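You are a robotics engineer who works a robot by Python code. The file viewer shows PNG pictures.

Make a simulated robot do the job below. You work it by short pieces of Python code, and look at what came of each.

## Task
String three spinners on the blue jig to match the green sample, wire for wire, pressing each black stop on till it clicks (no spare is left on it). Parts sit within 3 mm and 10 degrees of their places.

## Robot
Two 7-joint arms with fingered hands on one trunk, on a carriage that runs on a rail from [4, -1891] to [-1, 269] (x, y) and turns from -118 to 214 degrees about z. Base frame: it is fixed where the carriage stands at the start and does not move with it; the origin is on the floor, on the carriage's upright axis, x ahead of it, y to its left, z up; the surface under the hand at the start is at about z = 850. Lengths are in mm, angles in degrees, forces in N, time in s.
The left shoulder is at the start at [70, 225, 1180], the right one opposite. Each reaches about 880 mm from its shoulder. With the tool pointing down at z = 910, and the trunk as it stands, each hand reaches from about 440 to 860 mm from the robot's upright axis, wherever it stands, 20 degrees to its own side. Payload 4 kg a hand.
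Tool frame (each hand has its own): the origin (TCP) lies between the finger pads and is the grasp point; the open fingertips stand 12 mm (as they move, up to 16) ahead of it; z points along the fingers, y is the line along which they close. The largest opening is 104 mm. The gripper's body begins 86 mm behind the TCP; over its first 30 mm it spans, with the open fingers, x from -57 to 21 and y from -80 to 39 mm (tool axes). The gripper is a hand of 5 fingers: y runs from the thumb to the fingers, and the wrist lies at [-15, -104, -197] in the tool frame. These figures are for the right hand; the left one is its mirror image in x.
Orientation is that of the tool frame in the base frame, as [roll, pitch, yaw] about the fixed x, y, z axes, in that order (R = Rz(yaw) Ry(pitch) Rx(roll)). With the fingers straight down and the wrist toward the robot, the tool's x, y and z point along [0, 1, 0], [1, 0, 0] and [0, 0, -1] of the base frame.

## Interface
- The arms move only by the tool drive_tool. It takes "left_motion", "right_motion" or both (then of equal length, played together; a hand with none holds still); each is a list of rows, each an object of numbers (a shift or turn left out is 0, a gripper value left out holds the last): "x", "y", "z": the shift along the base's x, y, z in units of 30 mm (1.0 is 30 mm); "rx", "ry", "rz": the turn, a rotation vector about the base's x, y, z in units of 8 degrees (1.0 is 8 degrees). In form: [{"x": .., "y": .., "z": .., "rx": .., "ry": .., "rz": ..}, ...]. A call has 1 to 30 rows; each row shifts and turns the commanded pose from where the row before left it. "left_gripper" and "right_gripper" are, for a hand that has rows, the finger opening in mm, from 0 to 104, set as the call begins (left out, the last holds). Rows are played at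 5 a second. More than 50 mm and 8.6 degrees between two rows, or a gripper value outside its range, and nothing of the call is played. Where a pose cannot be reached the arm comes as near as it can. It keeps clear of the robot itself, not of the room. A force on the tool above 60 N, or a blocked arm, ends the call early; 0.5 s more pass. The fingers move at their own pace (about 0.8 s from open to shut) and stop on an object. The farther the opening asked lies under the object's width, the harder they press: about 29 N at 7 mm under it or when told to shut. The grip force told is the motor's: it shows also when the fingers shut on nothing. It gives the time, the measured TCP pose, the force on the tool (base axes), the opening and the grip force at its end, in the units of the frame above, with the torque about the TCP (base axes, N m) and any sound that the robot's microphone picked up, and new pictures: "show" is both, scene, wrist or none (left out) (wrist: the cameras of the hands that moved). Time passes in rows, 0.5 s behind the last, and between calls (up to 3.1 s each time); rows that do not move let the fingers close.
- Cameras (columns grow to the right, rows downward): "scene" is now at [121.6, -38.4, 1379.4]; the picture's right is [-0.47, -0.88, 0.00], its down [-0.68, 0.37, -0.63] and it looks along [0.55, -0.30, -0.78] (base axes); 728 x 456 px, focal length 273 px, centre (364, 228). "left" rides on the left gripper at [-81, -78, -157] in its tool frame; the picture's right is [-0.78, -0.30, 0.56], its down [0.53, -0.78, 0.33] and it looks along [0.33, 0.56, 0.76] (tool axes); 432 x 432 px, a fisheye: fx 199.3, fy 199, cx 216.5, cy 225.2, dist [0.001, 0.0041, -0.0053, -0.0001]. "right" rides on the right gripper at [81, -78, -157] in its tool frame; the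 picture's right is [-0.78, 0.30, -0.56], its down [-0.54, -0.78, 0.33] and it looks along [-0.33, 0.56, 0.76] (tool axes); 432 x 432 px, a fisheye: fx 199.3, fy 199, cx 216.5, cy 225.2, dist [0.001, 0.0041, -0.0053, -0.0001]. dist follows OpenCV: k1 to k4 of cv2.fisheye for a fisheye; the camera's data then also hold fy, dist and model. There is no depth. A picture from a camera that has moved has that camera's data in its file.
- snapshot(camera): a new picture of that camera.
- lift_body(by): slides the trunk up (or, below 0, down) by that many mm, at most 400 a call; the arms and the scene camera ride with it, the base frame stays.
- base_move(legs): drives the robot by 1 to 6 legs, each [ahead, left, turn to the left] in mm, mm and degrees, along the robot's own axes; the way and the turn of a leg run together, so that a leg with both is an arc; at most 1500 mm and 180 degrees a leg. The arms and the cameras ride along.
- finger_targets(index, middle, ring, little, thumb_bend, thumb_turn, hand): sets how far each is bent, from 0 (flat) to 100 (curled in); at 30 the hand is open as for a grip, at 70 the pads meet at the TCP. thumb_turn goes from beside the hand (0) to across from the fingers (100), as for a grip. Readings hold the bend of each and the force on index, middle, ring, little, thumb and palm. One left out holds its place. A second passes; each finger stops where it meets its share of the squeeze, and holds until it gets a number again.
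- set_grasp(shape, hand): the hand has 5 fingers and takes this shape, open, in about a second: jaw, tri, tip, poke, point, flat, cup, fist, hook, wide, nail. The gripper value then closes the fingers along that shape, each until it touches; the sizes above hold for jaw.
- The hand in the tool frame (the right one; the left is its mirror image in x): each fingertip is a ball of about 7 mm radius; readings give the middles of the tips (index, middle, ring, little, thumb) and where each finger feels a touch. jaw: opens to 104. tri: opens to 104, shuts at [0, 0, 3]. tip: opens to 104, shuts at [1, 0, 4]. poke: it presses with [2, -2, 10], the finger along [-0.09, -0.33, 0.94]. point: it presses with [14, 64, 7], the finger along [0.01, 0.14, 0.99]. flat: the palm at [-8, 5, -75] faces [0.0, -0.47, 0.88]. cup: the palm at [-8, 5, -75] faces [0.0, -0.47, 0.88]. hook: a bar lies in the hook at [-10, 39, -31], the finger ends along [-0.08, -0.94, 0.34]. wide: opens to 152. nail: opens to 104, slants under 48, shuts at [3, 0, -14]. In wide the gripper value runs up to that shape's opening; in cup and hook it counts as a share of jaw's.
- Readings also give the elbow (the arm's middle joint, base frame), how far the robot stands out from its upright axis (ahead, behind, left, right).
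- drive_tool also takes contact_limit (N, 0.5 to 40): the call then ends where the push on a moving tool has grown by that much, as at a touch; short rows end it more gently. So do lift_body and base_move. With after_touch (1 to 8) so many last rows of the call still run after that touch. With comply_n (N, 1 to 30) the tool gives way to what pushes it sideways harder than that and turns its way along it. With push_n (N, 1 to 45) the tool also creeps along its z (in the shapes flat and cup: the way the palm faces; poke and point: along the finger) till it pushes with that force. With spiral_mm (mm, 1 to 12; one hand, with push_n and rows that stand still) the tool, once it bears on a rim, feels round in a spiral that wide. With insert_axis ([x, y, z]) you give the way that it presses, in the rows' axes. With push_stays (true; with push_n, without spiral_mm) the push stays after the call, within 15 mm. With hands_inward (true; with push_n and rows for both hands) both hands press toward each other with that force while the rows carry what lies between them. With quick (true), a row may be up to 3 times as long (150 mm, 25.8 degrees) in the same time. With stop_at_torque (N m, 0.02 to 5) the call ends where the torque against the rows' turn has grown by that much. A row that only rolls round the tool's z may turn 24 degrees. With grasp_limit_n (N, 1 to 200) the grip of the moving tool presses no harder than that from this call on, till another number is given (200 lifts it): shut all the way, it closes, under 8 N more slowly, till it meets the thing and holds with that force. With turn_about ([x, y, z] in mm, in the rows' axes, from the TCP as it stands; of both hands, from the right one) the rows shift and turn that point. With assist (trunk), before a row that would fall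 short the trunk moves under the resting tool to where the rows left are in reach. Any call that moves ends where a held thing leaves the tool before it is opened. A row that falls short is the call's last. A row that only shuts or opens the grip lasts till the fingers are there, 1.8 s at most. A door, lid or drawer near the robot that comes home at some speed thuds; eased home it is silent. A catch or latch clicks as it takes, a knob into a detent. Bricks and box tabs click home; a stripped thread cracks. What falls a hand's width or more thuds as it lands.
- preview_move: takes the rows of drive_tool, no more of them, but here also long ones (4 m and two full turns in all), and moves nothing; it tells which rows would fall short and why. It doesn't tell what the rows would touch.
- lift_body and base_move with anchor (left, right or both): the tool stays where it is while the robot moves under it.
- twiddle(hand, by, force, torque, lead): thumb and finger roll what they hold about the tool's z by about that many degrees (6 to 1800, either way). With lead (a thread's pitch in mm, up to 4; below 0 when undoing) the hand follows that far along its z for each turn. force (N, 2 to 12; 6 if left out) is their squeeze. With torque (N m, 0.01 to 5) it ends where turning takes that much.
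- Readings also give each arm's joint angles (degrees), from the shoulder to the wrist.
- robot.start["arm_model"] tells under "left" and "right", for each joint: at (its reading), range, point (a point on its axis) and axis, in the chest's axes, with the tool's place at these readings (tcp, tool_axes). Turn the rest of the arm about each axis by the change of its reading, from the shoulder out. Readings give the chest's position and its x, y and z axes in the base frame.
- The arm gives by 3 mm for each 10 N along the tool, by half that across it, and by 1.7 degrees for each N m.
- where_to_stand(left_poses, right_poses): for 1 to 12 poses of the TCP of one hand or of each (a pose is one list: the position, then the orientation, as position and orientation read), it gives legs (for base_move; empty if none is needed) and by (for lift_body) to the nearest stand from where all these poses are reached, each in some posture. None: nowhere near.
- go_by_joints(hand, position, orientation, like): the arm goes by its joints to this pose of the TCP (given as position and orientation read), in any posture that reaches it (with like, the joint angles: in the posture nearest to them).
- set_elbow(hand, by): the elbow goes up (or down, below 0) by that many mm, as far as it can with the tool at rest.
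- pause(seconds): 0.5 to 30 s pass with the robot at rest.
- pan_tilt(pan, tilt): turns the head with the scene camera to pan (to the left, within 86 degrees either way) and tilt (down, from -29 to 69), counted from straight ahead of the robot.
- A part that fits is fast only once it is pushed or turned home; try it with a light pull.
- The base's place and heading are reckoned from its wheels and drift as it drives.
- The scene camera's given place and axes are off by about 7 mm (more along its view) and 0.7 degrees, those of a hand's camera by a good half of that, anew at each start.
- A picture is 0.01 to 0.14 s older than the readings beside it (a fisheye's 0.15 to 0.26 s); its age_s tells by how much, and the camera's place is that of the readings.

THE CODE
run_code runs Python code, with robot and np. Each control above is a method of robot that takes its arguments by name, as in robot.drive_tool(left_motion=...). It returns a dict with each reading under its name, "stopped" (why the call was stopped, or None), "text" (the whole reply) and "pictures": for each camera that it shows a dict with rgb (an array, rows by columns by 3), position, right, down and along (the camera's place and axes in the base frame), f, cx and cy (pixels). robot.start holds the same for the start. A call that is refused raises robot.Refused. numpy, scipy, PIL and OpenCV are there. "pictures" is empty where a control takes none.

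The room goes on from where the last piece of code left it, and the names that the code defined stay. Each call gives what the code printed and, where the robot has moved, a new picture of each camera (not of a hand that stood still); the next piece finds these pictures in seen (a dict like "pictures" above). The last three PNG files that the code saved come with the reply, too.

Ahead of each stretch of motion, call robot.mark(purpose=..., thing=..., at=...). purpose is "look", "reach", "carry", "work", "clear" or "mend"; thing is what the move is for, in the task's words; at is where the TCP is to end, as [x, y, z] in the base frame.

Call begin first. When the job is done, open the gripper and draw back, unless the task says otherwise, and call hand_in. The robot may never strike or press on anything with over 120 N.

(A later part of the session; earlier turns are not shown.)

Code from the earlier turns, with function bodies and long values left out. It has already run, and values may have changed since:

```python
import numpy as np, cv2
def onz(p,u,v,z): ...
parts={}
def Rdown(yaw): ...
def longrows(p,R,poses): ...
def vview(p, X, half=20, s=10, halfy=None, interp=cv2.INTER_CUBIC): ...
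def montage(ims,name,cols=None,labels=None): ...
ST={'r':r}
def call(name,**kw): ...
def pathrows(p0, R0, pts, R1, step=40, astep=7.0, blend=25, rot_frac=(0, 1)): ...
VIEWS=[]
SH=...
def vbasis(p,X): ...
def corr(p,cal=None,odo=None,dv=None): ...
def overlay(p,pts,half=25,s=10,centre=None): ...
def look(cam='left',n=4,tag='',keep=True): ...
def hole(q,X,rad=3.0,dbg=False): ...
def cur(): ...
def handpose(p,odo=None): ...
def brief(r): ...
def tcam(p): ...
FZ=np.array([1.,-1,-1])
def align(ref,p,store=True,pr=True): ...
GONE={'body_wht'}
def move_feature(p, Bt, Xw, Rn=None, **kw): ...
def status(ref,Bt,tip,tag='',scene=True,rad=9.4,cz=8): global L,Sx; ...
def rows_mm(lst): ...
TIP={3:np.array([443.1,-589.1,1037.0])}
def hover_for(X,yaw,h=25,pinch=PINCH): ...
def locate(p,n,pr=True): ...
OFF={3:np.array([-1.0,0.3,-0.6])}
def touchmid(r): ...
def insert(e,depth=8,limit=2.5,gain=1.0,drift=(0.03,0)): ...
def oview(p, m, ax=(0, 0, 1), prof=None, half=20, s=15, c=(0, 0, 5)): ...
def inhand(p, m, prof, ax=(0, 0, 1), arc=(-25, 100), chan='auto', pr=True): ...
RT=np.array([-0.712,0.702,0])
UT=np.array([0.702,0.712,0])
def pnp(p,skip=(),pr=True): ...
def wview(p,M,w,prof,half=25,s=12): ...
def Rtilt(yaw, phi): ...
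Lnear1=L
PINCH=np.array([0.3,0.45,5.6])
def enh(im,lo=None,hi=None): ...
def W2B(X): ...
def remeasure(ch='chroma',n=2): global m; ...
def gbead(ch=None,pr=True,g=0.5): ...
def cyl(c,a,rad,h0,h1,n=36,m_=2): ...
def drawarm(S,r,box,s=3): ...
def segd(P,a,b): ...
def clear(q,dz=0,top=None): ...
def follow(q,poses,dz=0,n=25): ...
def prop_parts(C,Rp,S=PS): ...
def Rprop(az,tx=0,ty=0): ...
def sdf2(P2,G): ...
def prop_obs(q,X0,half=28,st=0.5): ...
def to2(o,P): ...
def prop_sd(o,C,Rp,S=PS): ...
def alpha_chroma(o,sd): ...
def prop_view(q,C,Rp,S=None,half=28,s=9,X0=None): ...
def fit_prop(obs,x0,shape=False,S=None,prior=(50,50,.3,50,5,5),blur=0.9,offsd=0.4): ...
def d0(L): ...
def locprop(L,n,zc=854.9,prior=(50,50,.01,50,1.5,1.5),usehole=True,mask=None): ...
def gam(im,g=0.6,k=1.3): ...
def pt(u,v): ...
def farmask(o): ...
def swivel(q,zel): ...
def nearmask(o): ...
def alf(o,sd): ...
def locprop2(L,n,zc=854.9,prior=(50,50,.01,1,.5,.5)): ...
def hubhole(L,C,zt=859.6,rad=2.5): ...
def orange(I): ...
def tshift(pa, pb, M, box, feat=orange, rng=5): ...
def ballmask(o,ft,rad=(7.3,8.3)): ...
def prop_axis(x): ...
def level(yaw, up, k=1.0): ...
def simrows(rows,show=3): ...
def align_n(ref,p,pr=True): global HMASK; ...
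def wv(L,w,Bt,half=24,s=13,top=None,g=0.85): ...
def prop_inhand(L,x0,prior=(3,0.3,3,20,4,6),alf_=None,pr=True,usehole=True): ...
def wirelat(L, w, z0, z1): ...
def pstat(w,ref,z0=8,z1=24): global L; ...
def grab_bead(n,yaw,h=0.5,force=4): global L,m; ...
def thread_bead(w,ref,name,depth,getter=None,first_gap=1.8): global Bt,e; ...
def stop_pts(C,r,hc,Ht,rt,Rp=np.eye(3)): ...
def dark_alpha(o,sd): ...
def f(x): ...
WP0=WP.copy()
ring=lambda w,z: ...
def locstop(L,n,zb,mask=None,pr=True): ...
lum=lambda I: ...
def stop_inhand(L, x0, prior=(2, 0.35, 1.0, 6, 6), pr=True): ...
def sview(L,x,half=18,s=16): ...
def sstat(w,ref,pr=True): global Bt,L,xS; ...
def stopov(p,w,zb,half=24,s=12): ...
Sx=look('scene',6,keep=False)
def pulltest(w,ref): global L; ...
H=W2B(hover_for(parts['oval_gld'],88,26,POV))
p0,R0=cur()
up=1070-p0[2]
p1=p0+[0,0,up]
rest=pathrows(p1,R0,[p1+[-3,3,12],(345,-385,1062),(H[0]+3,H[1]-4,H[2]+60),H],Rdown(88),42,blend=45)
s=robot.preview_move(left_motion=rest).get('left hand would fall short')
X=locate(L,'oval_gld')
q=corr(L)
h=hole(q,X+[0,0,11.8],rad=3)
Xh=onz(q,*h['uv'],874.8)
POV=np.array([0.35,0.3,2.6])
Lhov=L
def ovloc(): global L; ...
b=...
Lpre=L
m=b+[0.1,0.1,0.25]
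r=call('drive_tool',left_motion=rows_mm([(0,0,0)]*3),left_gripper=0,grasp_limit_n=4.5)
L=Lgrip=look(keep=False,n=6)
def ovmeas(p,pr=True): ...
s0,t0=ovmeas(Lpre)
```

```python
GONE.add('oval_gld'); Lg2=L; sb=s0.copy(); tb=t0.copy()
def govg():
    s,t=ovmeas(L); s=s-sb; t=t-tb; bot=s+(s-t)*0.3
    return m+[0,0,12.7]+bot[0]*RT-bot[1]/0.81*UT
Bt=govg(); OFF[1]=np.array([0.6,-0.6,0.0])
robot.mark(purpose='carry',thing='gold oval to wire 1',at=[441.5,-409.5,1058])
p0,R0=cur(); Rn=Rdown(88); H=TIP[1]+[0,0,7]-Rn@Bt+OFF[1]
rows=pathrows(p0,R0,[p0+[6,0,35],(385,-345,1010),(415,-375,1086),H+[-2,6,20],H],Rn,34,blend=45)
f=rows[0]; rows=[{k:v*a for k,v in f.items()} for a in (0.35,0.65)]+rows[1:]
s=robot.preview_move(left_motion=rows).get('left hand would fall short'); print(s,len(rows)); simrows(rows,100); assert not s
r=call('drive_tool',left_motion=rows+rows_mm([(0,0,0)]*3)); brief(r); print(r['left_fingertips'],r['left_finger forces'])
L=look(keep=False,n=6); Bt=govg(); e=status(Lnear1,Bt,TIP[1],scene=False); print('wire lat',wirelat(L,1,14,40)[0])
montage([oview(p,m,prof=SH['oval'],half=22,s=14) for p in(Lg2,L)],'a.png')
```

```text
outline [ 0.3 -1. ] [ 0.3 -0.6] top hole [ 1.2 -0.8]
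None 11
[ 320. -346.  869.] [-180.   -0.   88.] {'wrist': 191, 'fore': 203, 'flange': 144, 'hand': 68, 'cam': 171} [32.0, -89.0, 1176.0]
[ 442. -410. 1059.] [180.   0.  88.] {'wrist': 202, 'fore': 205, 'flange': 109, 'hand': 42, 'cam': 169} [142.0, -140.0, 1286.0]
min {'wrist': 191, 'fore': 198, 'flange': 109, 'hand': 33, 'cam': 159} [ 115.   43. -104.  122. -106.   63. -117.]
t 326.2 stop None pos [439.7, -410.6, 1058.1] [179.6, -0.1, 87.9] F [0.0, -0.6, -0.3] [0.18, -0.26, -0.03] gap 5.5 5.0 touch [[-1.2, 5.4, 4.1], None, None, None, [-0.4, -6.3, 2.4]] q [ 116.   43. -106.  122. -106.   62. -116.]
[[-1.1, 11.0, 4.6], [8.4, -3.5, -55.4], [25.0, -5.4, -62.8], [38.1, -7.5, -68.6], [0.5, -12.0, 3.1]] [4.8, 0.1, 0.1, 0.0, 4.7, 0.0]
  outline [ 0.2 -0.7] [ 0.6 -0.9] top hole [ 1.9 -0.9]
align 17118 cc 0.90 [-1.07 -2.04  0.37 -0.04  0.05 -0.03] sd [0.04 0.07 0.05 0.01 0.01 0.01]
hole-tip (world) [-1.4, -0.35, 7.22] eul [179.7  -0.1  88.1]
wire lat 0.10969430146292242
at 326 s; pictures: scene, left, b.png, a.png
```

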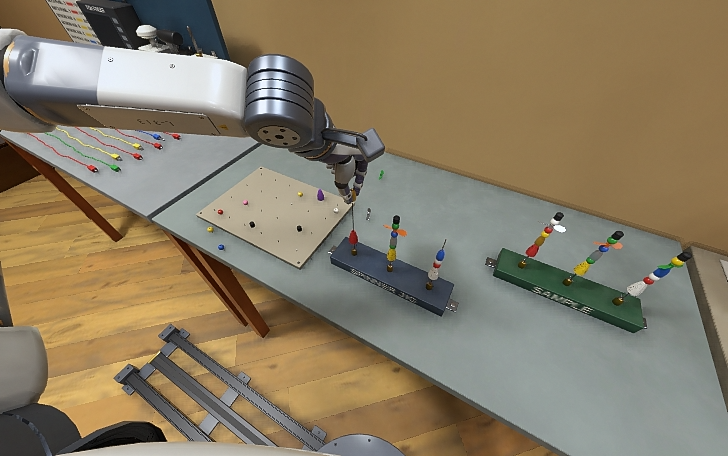

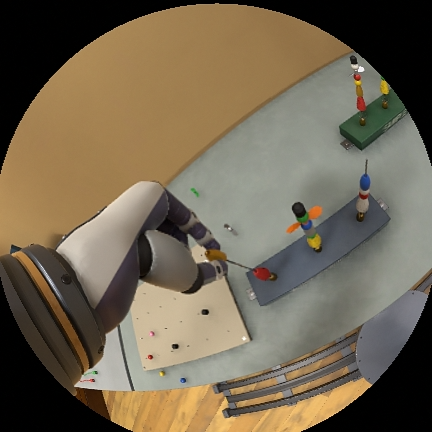

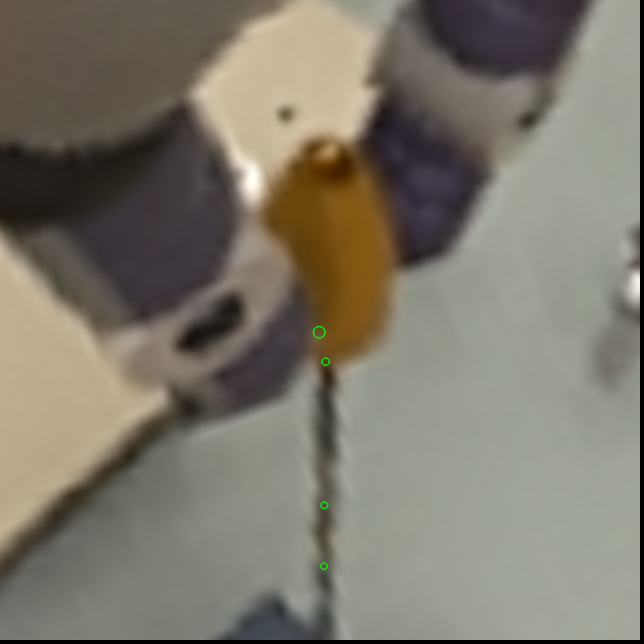

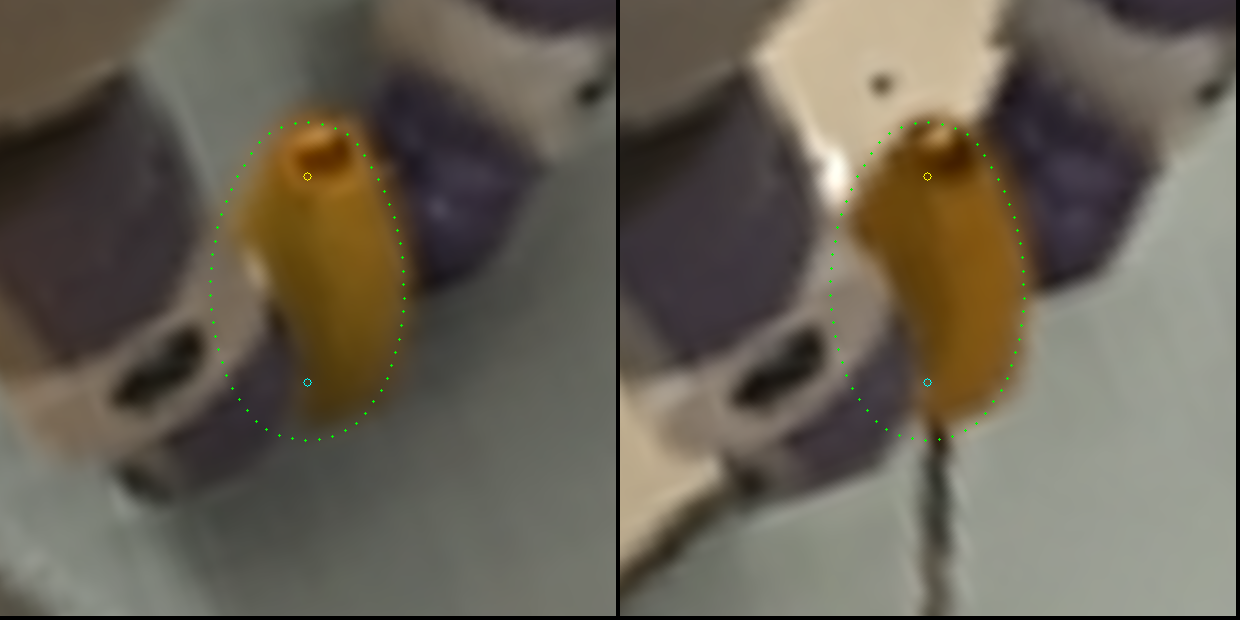

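```python
def govg():
    s,t=ovmeas(L); s=s-sb; bot=s+(s-np.array([1.3,-0.8]))*0.25
    return m+[0,0,12.7]+bot[0]*RT-bot[1]/0.81*UT
def thread(w,ref,name,depth,getter,first_gap=1.3,limit=2.5,maxn=2,al=None):
    global e,Bt,L
    al=al or align; Bt=getter(); r=move_feature(L,Bt,TIP[w]+[0,0,first_gap],None,step=12,still=3,contact_limit=3)
    for it in range(maxn+1):
        L=look(keep=False); al(ref,L,pr=False); Bt=getter(); T,R=handpose(L); e=T+R@Bt-TIP[w]; print('hole-tip',e.round(2).tolist())
        if np.hypot(e[0],e[1])<(0.8 if it==0 else 1.1) and e[2]<3: break
        if it==maxn: print('not centred'); return
        r=call('drive_tool',left_motion=rows_mm([(-0.7*e[0],-0.7*e[1],0.7-e[2]),(0,0,0),(0,0,0)]),contact_limit=3)
    robot.mark(purpose='work',thing=f'thread {name} on wire {w}',at=list(W2B(TIP[w]+[0,0,Bt[2]-depth])))
    r=insert(e,depth=depth,limit=limit,gain=0.7,drift=(0.0,0))
    return status(ref,Bt,TIP[w],scene=False)
e2=thread(1,Lnear1,'gold oval',35,govg)
```

```text
outline [ 0.2 -0.8] [ 0.6 -0.9] top hole [ 1.9 -0.9]
shift [1.16, 0.48, -5.92]
t 327.2 stop None pos [442.3, -410.7, 1053.8] [179.6, -0.1, 87.9] F [0.1, 0.1, -0.9] [0.44, 0.38, -0.14] gap 5.5 5.0 touch [[-1.1, 5.9, 3.9], None, None, None, [-0.1, -6.6, 2.8]] q [ 116.   43. -106.  122. -106.   62. -116.]
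  outline [ 0.3 -0.9] [ 0.6 -1. ] top hole [ 1.9 -1. ]
hole-tip [0.63, -0.57, 2.78]
  outline [ 0.3 -1. ] [ 0.5 -1. ] top hole [ 1.9 -1. ]
hole-tip [0.81, -0.72, 0.59]
t 330.8 stop None pos [441.4, -409.8, 1017.2] [179.6, -0.1, 87.9] F [-0.1, -0.7, 0.6] None gap 6.9 4.6 touch [[-1.1, 5.6, 3.7], None, None, None, [-0.4, -5.8, 3.5]] q [ 112.   43. -108.  123. -113.   60. -113.]
align 15556 cc 0.68 [-0.07 -1.17  2.81  0.13 -0.07 -0.  ] sd [0.06 0.12 0.09 0.02 0.01 0.01]
hole-tip (world) [0.48, -0.45, -32.57] eul [179.7  -0.2  88.1]
at 331 s; pictures: scene, left, b.png
```

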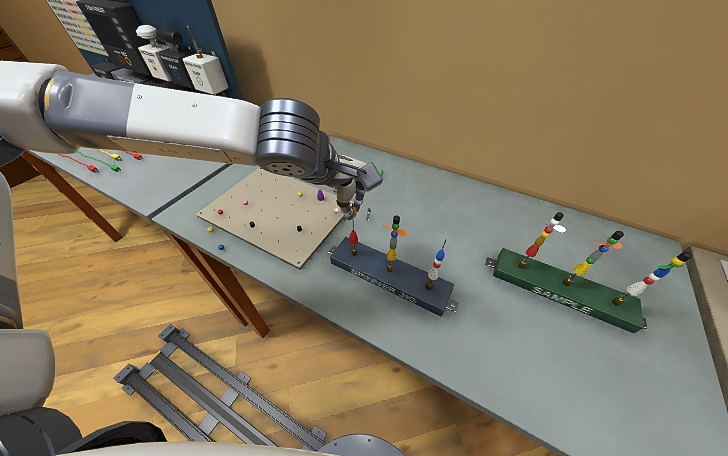

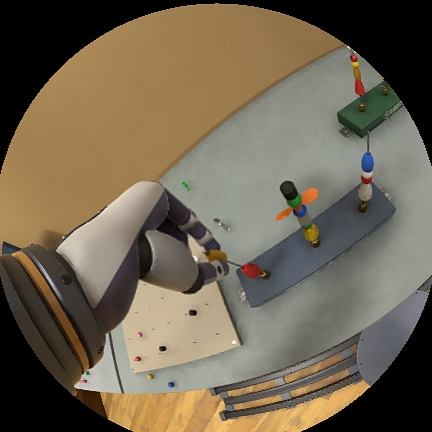

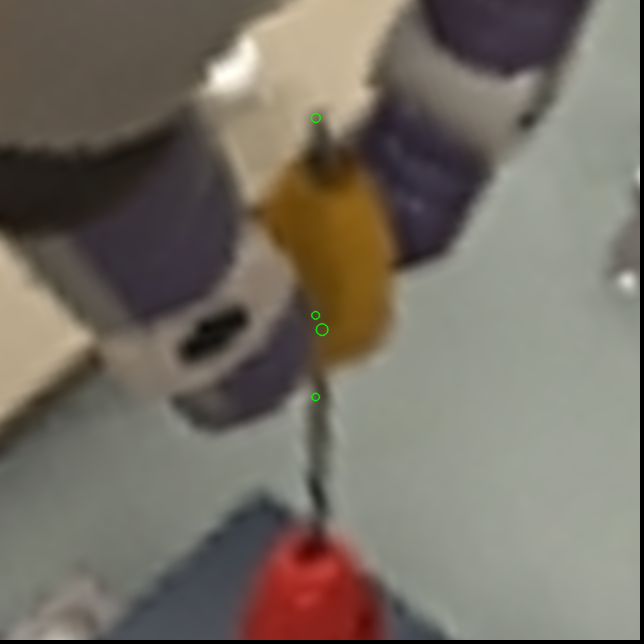

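```python
def fetch(n,yaw,via,frm,to,pinch=None,grip=20,h=25,rot=(0.1,0.85),ztop=1056):
    global L,Sx
    H=W2B(hover_for(parts[n],yaw,h,PINCH if pinch is None else pinch)); p0,R0=cur(); up=ztop-p0[2]; p1=p0+[0,0,up]
    r0=rows_mm([(0,0,0),(0,0,0),(0,0,up*.2),(0,0,up*.4),(0,0,up*.4)])
    rest=pathrows(p1,R0,[p1+[0,6,18]]+via+[H+[2,-6,55],H],Rdown(yaw),45,blend=45,rot_frac=rot)
    back=longrows(H,Rdown(yaw),[(H-[0,0,h],Rdown(yaw)),(H+[0,0,40],Rdown(yaw)),((440,-330,1085),Rdown(95)),((441,-409,1060),Rdown(88))])
    s=robot.preview_move(left_motion=r0+rest).get('left hand would fall short'); assert not s,s
    s=robot.preview_move(left_motion=longrows(p0,R0,[(p1+[0,0,20],R0),(H,Rdown(yaw))])+back).get('left hand would fall short'); assert not s,s
    robot.mark(purpose='clear',thing=frm,at=list(p1))
    r=call('drive_tool',left_motion=r0,left_gripper=grip); assert not r['stopped']
    Sx=look('scene',3,keep=False)
    robot.mark(purpose='reach',thing=to,at=list(H))
    r=call('drive_tool',left_motion=rest+rows_mm([(0,0,0)]*3)); brief(r)
    L=look(tag='hov_'+n); pnp(L,skip=(n,)); return r
r=fetch('yel2',162,[(410,-260,1060)],'gold oval','yellow bead')
X=locate(L,'yel2')
montage([overlay(L,[(X,6.65)],42,8),overlay(Sx,[(TIP[1],0.5)],70,5,centre=(441,-420,975))],'a.png')
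```

```text
t 336.7 stop None pos [339.4, -39.1, 888.3] [180.0, -0.1, 162.1] F [0.2, 0.3, 0.8] [0.32, 0.01, 0.05] gap 20.6 0.0 touch None q [ 104.   72. -123.  105. -131.   71.  -81.]
pnp {'red2': 0.21, 'pink': 0.46, 'blu2': 0.09, 'stop2': 0.1} pins [0.18 0.78 0.47 0.41 0.11 0.3  0.02 0.21 0.21 0.23 0.17] dv [ 0.27 -1.42  0.25 -0.03  0.01 -0.01] sd [0.1  0.12 0.21]
yel2 at [339.3 -39.1 856.7] was [339.3 -38.6 856.7] in tool [0.24, -1.21, 29.66]
at 337 s; pictures: scene, left, a.png
```

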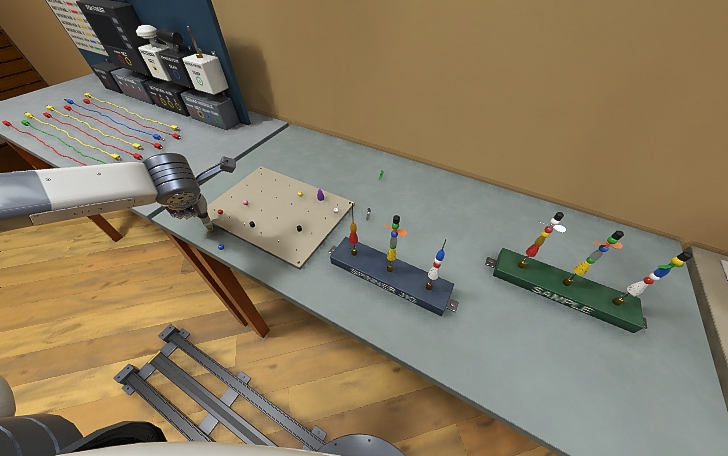

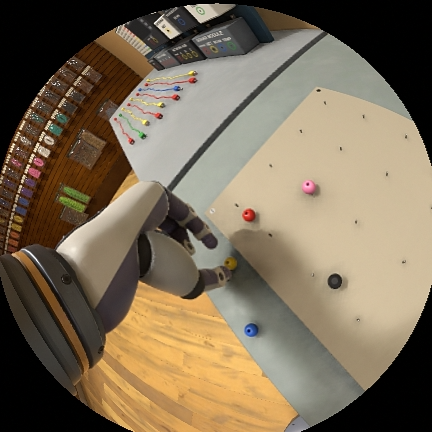

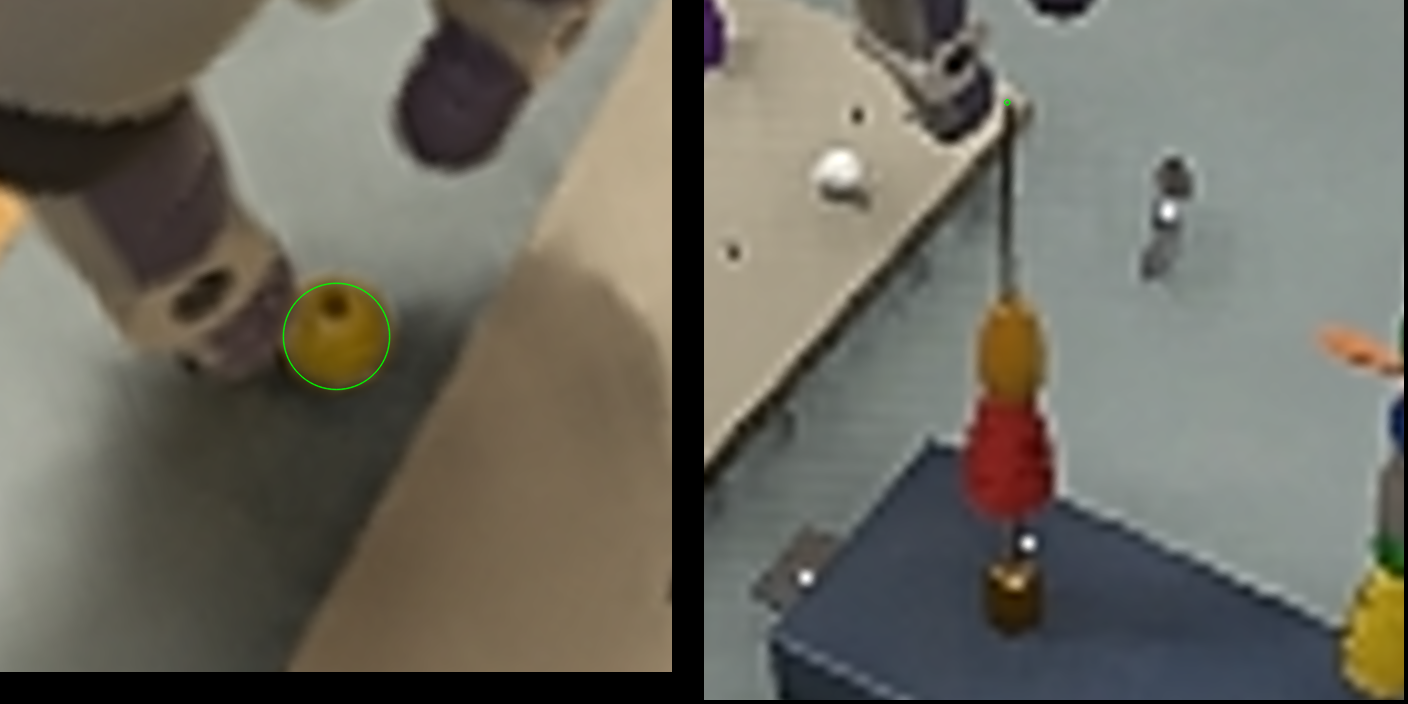

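```python
parts['yel2']=(X+parts['yel2'])/2
Bt=grab_bead('yel2',162,h=0.6)
```

```text
shift [-0.56, -1.32, -23.46]
t 338.3 stop None pos [338.0, -40.0, 864.9] [180.0, -0.1, 162.1] F [-0.6, -0.2, -0.7] [0.32, -0.05, -0.55] gap 20.6 0.0 touch None q [ 100.   71. -124.  104. -133.   69.  -79.]
pnp {'red2': 0.11, 'pink': 0.54, 'blu2': 0.09, 'stop2': 0.15} pins [0.35 0.29 0.4  0.38 0.39 0.24 0.28 0.26 0.15 0.13 0.19 0.08] dv [ 0.52 -0.8   0.24 -0.02  0.    0.02] sd [0.08 0.1  0.18]
part in tool (map) [0.79, 0.83, 6.93]
yel2 at [338.9 -38.8 856.7] was [339.3 -38.9 856.7] in tool [1.22, 0.76, 6.93]
t 339.9 stop None pos [339.3, -40.8, 864.8] [180.0, -0.1, 162.1] F [0.3, 0.4, 0.7] [-0.14, -0.1, 0.41] gap 6.3 3.4 touch [[-0.2, 6.5, 5.3], None, None, None, [-0.5, -4.9, 6.2]] q [ 100.   71. -124.  104. -133.   69.  -79.]
[[-1.1, 10.8, 3.8], [8.1, -3.2, -52.1], [23.7, -7.6, -61.3], [35.7, -6.7, -67.8], [0.3, -10.7, 3.7]]
old place in tool [1.01, 0.97, 7.43]
touch mid [-0.3  0.8  5.8]
m [0.4 0.8 7.4]
  in hand [0.0, -0.0] [0.46, -0.38] top hole -0.5 -3.72 tilt 0.63 0.12
at 340 s; pictures: scene, left, a.png
```

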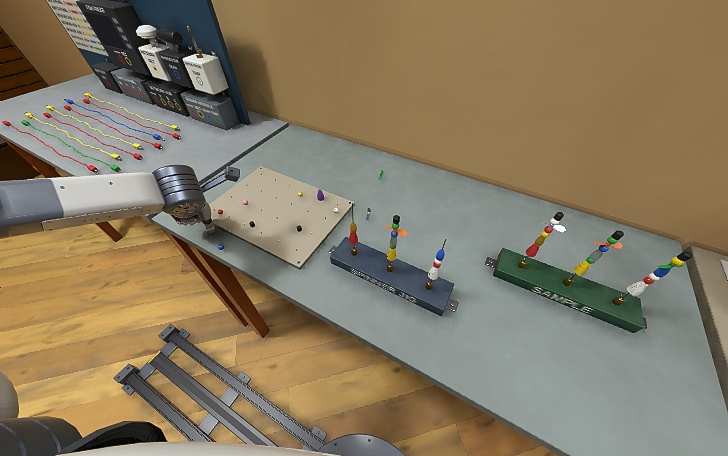

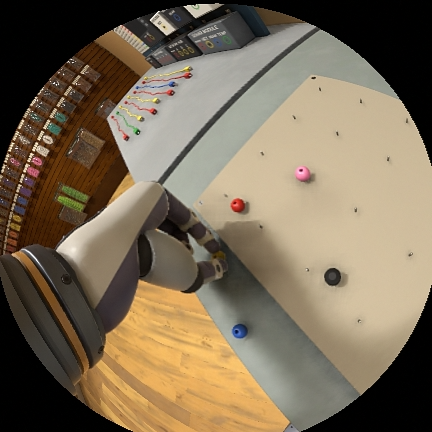

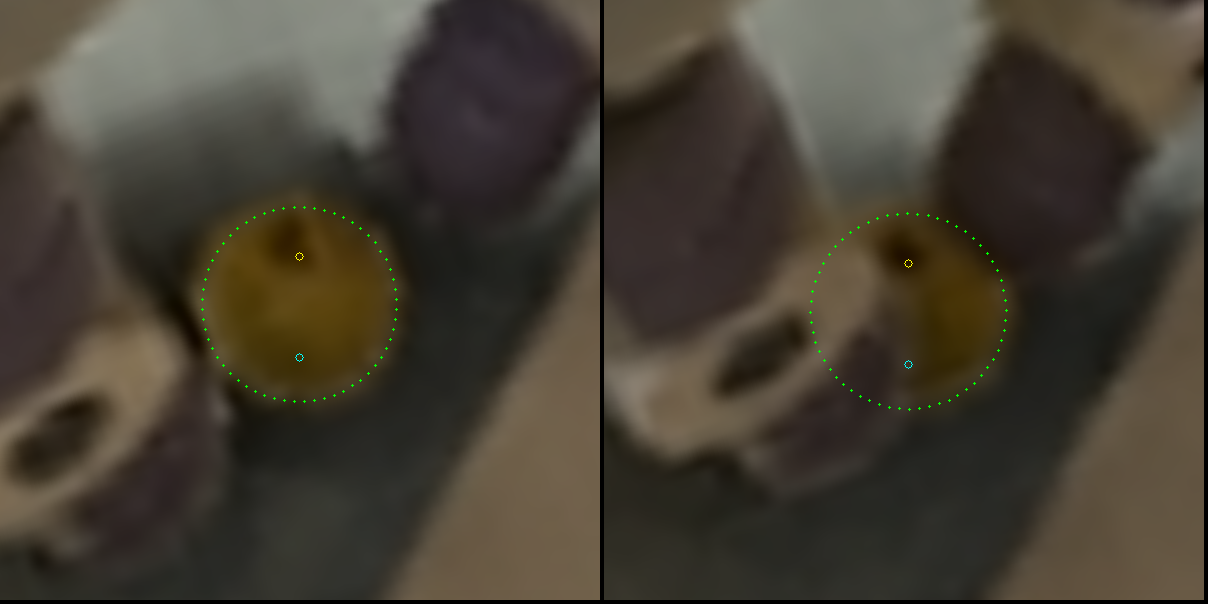

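```python
r=call('drive_tool',left_motion=rows_mm([(0,0,-1.3),(0,0,-1.2),(0,0,0)])); brief(r)
robot.mark(purpose='carry',thing='yellow bead to wire 1',at=[441.5,-409.5,1056])
Lb=look(keep=False); 
r=call('drive_tool',left_motion=rows_mm([(0,0,5),(-0.5,0,11),(0,0,0)])); brief(r); print(r['left_fingertips'],r['left_finger forces'])
L=look(keep=False,n=6); Bt=gbead()
montage([oview(p,m,prof=SH['bead']) for p in(Lb,L)],'a.png')
```

```text
t 340.6 stop None pos [338.9, -40.2, 863.5] [179.9, 0.0, 162.1] F [-0.4, 0.8, 4.6] None gap 7.1 3.5 touch [[-0.5, 6.0, 4.6], None, None, None, [-0.5, -4.9, 3.8]] q [ 100.   71. -124.  104. -133.   68.  -78.]
t 341.7 stop None pos [337.7, -40.1, 878.9] [-179.9, 0.0, 162.1] F [-0.2, 0.8, 0.1] None gap 5.6 3.7 touch [[-1.1, 5.7, 5.4], None, None, None, [-0.7, -3.5, 6.1]] q [ 102.   72. -123.  105. -132.   70.  -80.]
[[-1.1, 10.8, 3.8], [8.3, -3.2, -54.6], [24.5, -5.9, -61.1], [37.3, -7.5, -67.8], [-0.1, -10.4, 3.2]] [3.3, 0.1, 0.1, 0.0, 3.2, 0.0]
  in hand [-0.45, 0.42] [-0.1, -0.41] top hole -1.2 -4.32 tilt 0.82 0.92
at 342 s; pictures: scene, left, a.png
```

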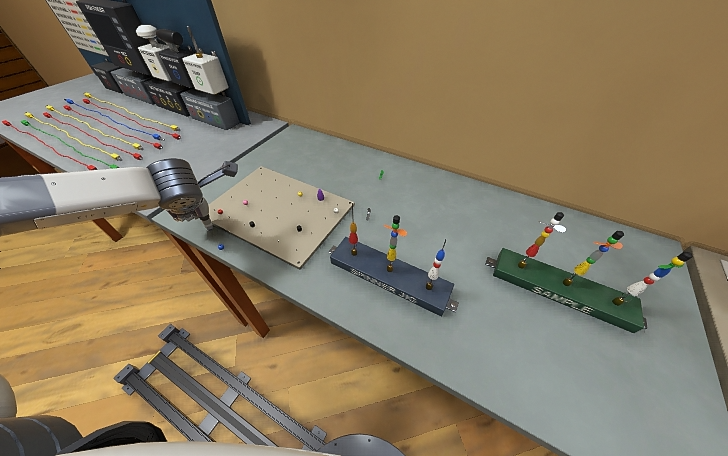

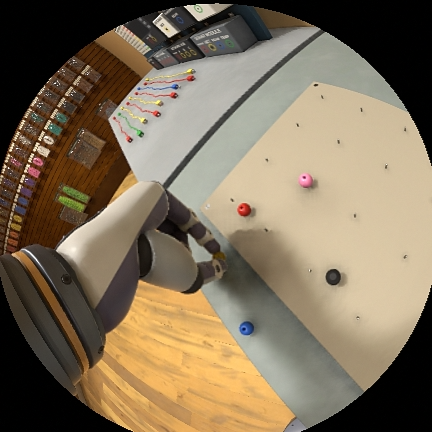

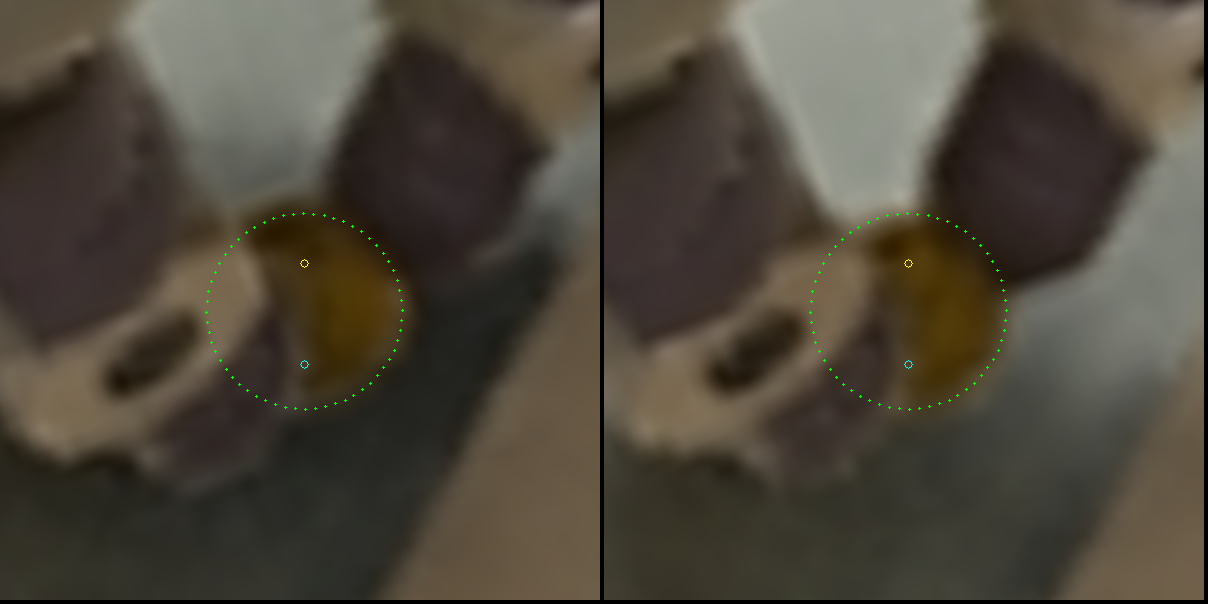

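```python
L=look(keep=False,n=14)
V={ (p['tag'],p['cam']):p for p in VIEWS}
def ev(p,c,half=13,s=18):
    im=vview(tcam(p),np.array(c)*FZ,half,s); return enh(im,8,125)
montage([ev(Lpre,(1,0.8,6.9)),ev(Lgrip,m),ev(Lb,m),ev(L,m)],'a.png')
```

```text
at 342 s; pictures: a.png
```

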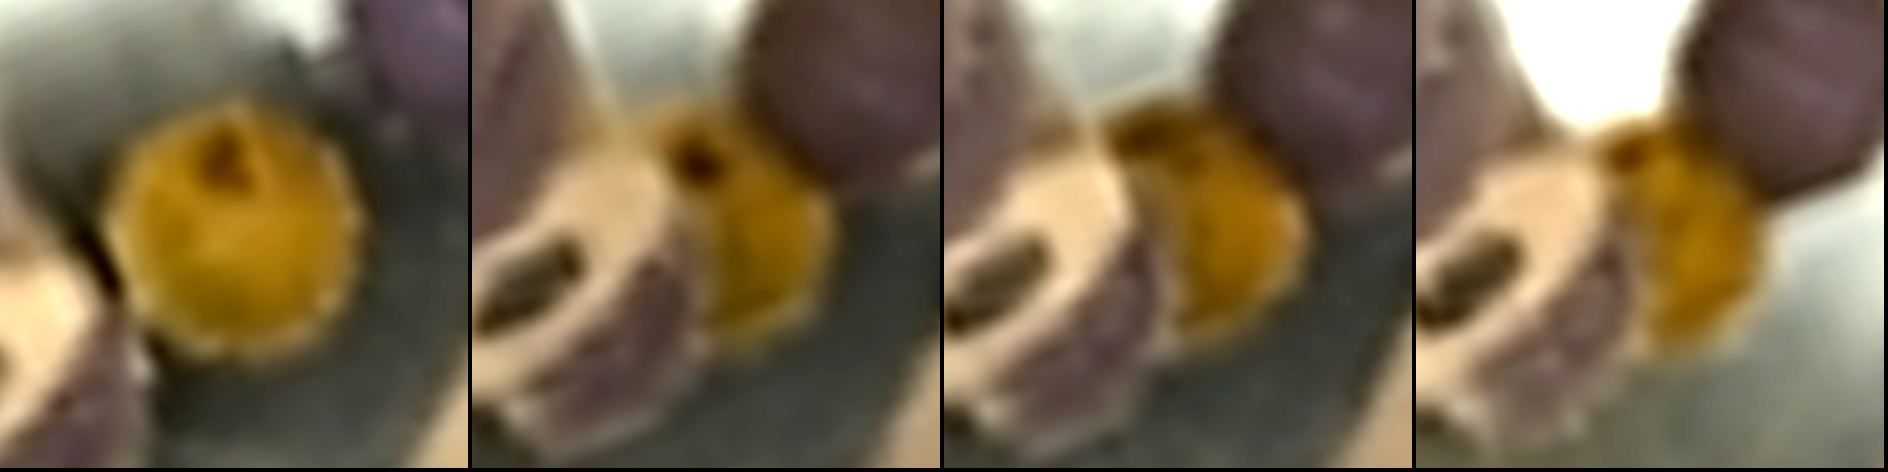

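```python
robot.mark(purpose='mend',thing='yellow bead tilted in the pinch',at=[334,-41,864])
L['dv']=d0(L); pnp(L,skip=('yel2',)); mb=np.array([0.3,0.5,7.6]); Rn=Rtilt(162,-15); print('bead axis in world',(Rn@np.array([0.27,0.03,-0.96])).round(2))
r=move_feature(L,mb,np.array([334.5,-39.5,856.7+1.5]),Rn,step=7,still=2,contact_limit=2.5)
r=call('drive_tool',left_motion=rows_mm([(0,0,-0.7),(0,0,0),(0,0,0),(0,0,0)]),push_n=1); brief(r)
L=look(keep=False,n=8); pnp(L,skip=('yel2',)); T,R=handpose(L); print(T+R@mb)
montage([enh(vview(corr(L),T+R@mb,13,18),8,140)],'a.png')
```

```text
pnp {'red2': 0.27, 'pink': 0.45, 'blu2': 0.19, 'stop2': 0.15} pins [0.19 0.2  0.57 0.62 0.22 0.28 0.13 0.18 0.17 0.14 0.17 0.17] dv [ 2.23 -1.78  0.17 -0.02 -0.04  0.01] sd [0.09 0.11 0.2 ]
bead axis in world [-0.  0.  1.]
shift [-2.44, 0.04, -12.15]
t 343.0 stop None pos [335.8, -39.7, 866.0] [179.8, -14.7, 161.8] F [0.0, 0.0, -0.2] [-0.17, 0.15, -0.4] gap 5.6 3.6 touch [[-0.8, 6.0, 5.7], None, None, None, [-1.3, -3.6, 5.7]] q [  99.   63. -123.   99. -128.   80.  -86.]
t 344.0 stop None pos [335.2, -41.0, 866.1] [179.7, -14.6, 161.8] F [0.6, 0.5, 1.7] [0.6, 0.25, 1.36] gap 5.5 4.6 touch [[-0.7, 6.2, 5.3], None, None, None, [-1.1, -4.1, 5.8]] q [  99.   63. -123.  100. -128.   80.  -86.]
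pnp {'red2': 0.31, 'pink': 0.53, 'blu2': 0.35, 'stop2': 0.16} pins [0.01 0.22 0.97 0.26 0.35 0.33 0.14 0.24 0.23] dv [ 1.15 -0.87 -0.38 -0.01 -0.05 -0.04] sd [0.08 0.11 0.18]
[334.1 -39.2 857.7]
at 344 s; pictures: scene, left, a.png
```

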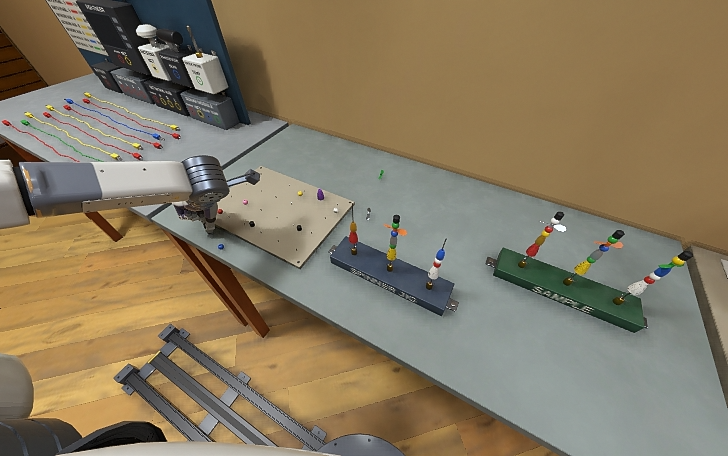

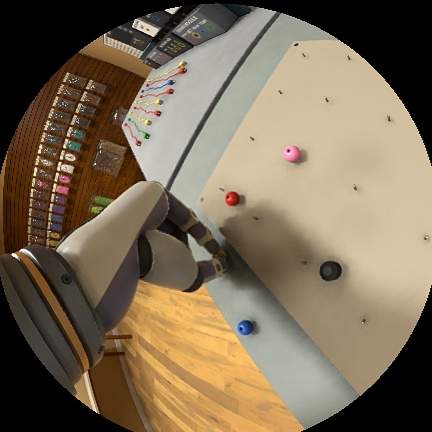

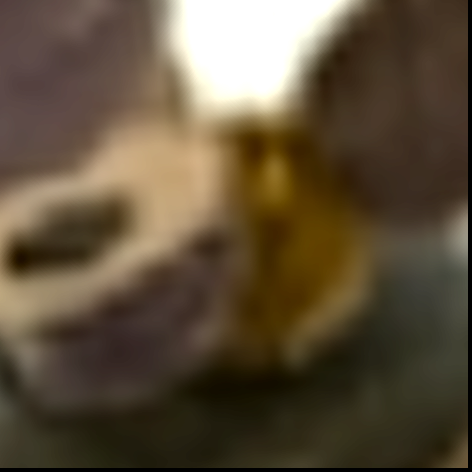

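```python
r=call('drive_tool',left_motion=rows_mm([(0,0,0),(0,0,0)]),left_gripper=20); brief(r)
L=look(keep=False,n=6); pnp(L,skip=('yel2',)); parts['yel2']=np.array([334,-39,856.7]); X=locate(L,'yel2'); im0=enh(vview(corr(L),X,13,18),8,140); parts['yel2']=X
if np.linalg.norm(X-[334,-39,856.7])<4:
    r=move_feature(L,PINCH,X+[0,0,0.1],Rdown(162),step=7,still=3,contact_limit=3)
    L=look(keep=False,n=6); pnp(L,skip=('yel2',)); X=locate(L,'yel2'); T,R=handpose(L); b=R.T@(X-T); parts['yel2']=X
    montage([im0,enh(oview(L,b,prof=SH['bead']),8,160)],'a.png')
else: montage([im0],'a.png')
```

```text
t 345.6 stop None pos [335.7, -41.3, 863.9] [179.8, -14.6, 161.7] F [0.9, 1.0, -0.1] [0.18, 0.17, 0.81] gap 18.9 0.2 touch None q [  99.   63. -123.   99. -128.   80.  -86.]
pnp {'red2': 0.22, 'pink': 0.64, 'blu2': 0.12, 'stop2': 0.18} pins [0.21 0.81 0.04 0.61 0.34 0.27 0.34 0.15] dv [ 1.16 -1.36 -0.35 -0.02 -0.03  0.02] sd [0.08 0.11 0.17]
yel2 at [334.  -37.4 856.7] was [334.  -39.  856.7] in tool [0.99, 2.11, 7.37]
shift [-1.88, 2.38, -1.18]
t 347.1 stop None pos [333.6, -37.1, 864.3] [179.8, -0.1, 161.8] F [-0.1, -0.7, 0.0] [-0.02, -0.18, -0.14] gap 18.9 0.0 touch None q [  98.   72. -121.  105. -134.   69.  -80.]
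pnp {'red2': 0.21, 'pink': 0.53, 'blu2': 0.12, 'stop2': 0.23} pins [0.18 0.24 0.6  0.22 0.28 0.26 0.39 0.33 0.17 0.46 0.22 0.12] dv [ 0.03 -0.28  0.2  -0.03  0.02  0.01] sd [0.08 0.11 0.19]
yel2 at [333.2 -36.7 856.7] was [334.  -37.4 856.7] in tool [1.62, 0.49, 6.71]
at 347 s; pictures: scene, left, a.png
```

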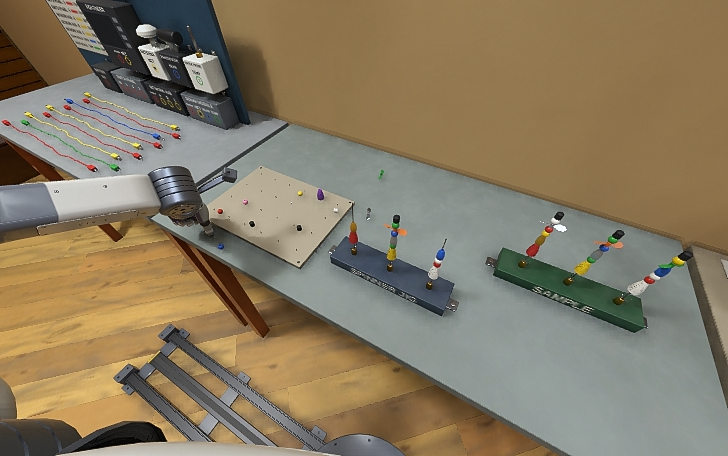

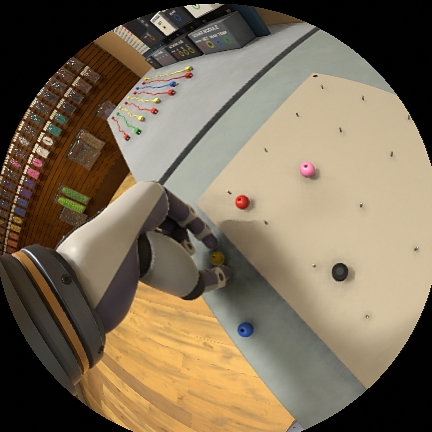

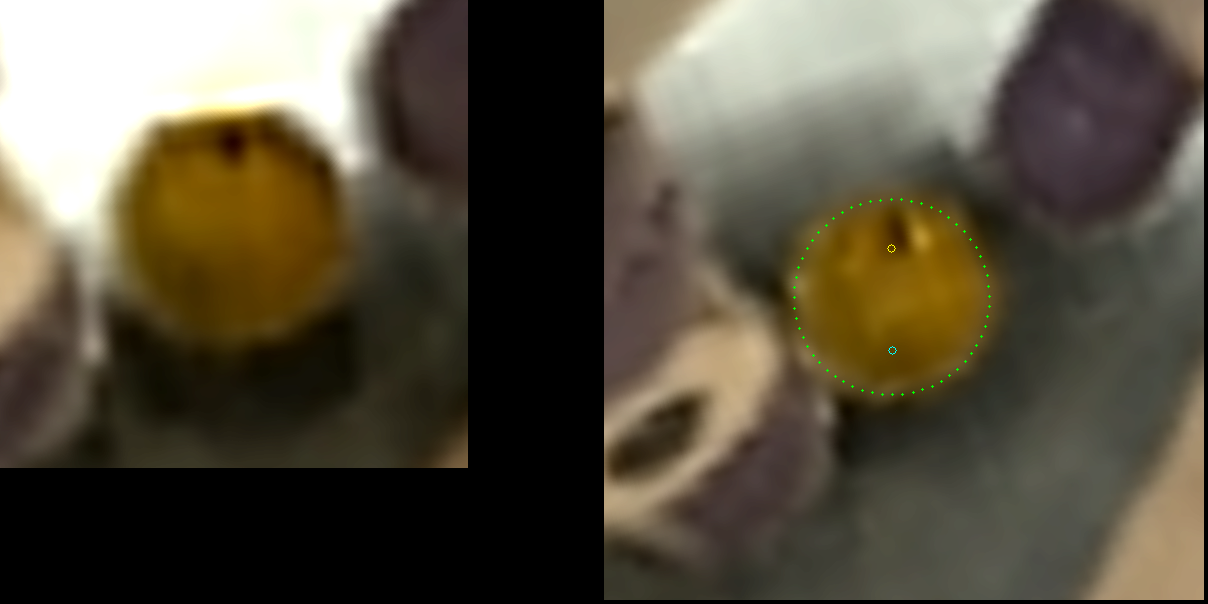

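```python
def seat(n,b,loc=None,pinch=None,tol=0.8):
    # centre and come down till a nail grazes the surface; returns the part in the tool frame
    global L
    pinch=PINCH if pinch is None else pinch; loc=loc or (lambda L,n:locate(L,n))
    for it in range(2):
        T,R=handpose(L); d=R@(np.array(b)-pinch); d[:2]*=0.85
        r=call('drive_tool',left_motion=rows_mm([d,(0,0,0),(0,0,0)])); print('moved',d.round(2),r['left_touch'],r.get('left_mean force'))
        L=look(keep=False,n=5); pnp(L,skip=(n,),pr=False); X=loc(L,n); T,R=handpose(L); b=R.T@(X-T)
        if np.hypot(*(b-pinch)[:2])<tol and b[2]<pinch[2]+0.6: break
    return b
b=seat('yel2',b,pinch=np.array([0.35,0.3,5.3]))
Lpre=L
def shut_bead(n,b,force=4,lift=0.0):
    global L,m,Lgrip
    r=call('drive_tool',left_motion=rows_mm([(0,0,lift),(0,0,0),(0,0,0)]),left_gripper=0,grasp_limit_n=force); brief(r); print(r['left_fingertips'],touchmid(r))
    L=Lgrip=look(keep=False,n=6); m=np.array(b)+[0,0,lift]; m0=m.copy(); remeasure(); Bt=gbead()
    montage([enh(oview(Lpre,b,prof=SH['bead']),8,200),enh(oview(L,m,prof=SH['bead']),8,200)],'a.png'); return Bt
if np.hypot(b[0]-0.35,b[1]-0.3)<1.1 and b[2]<6.2: Bt=shut_bead('yel2',b,lift=0.4 if ST['r']['left_touch'] else 0)
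```

```text
Traceback (most recent call last):
  File "code209", line 11, in <module>
    b=seat('yel2',b,pinch=np.array([0.35,0.3,5.3]))
  File "code209", line 7, in seat
    r=call('drive_tool',left_motion=rows_mm([d,(0,0,0),(0,0,0)])); print('moved',d.round(2),r['left_touch'],r.get('left_mean force'))
                                                                                            ~^^^^^^^^^^^^^^
KeyError: 'left_touch'
at 348 s; pictures: scene
```

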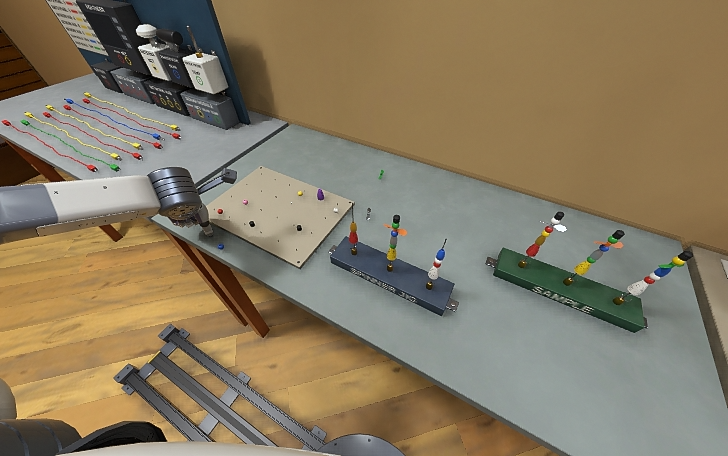

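```python
def seat(n,b,loc=None,pinch=None,tol=0.8,maxit=2):
    global L
    pinch=PINCH if pinch is None else pinch; loc=loc or (lambda L,n:locate(L,n))
    for it in range(maxit):
        if np.hypot(*(b-pinch)[:2])<tol and b[2]<pinch[2]+0.7: break
        T,R=handpose(L); d=R@(np.array(b)-pinch); d[:2]*=0.85; d[2]=min(d[2],0.3)
        r=call('drive_tool',left_motion=rows_mm([d,(0,0,0),(0,0,0)])); print('moved',d.round(2),r.get('left_touch'),r.get('left_mean force'))
        L=look(keep=False,n=5); pnp(L,skip=(n,),pr=False); X=loc(L,n); T,R=handpose(L); b=R.T@(X-T)
    return b
def shut_bead(n,b,force=4):
    global L,m,Lgrip,Lpre
    Lpre=L; lift=0.4 if ST['r'].get('left_touch') else 0
    r=call('drive_tool',left_motion=rows_mm([(0,0,lift),(0,0,0),(0,0,0)]),left_gripper=0,grasp_limit_n=force); brief(r); print(r['left_fingertips'],touchmid(r))
    L=Lgrip=look(keep=False,n=6); m=np.array(b)+[0,0,lift]; remeasure(); Bt=gbead()
    montage([enh(oview(Lpre,b,prof=SH['bead']),8,200),enh(oview(L,m,prof=SH['bead']),8,200)],'a.png'); return Bt
L=look(keep=False,n=5); pnp(L,skip=('yel2',),pr=False); X=locate(L,'yel2'); T,R=handpose(L); b=R.T@(X-T)
PB=np.array([0.35,0.3,5.3]); b=seat('yel2',b,pinch=PB,maxit=1)
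if np.hypot(b[0]-0.35,b[1]-0.3)<1.1 and b[2]<6.3: Bt=shut_bead('yel2',b)
```

```text
yel2 at [332.9 -36.5 856.7] was [333.2 -36.7 856.7] in tool [0.5, 0.16, 5.66]
t 349.3 stop None pos [332.8, -37.3, 864.1] [179.8, -0.2, 161.8] F [0.8, 0.5, 1.0] [-0.09, 0.15, 0.69] gap 1.7 4.0 touch [[-0.8, 5.2, 6.5], None, None, None, [0.4, -7.4, 5.1]] q [  98.   73. -121.  105. -134.   69.  -80.]
[[-1.1, 8.7, 5.4], [8.9, -2.6, -53.1], [24.7, -6.7, -61.4], [37.0, -7.4, -66.9], [0.4, -11.8, 2.8]] [-0.2 -1.1  5.8]
m [ 0.1 -1.2  5.7]
  in hand [-0.0, 0.01] [0.16, -0.36] top hole -1.2 -4.01 tilt 1.18 0.43
at 349 s; pictures: scene, left, a.png
```

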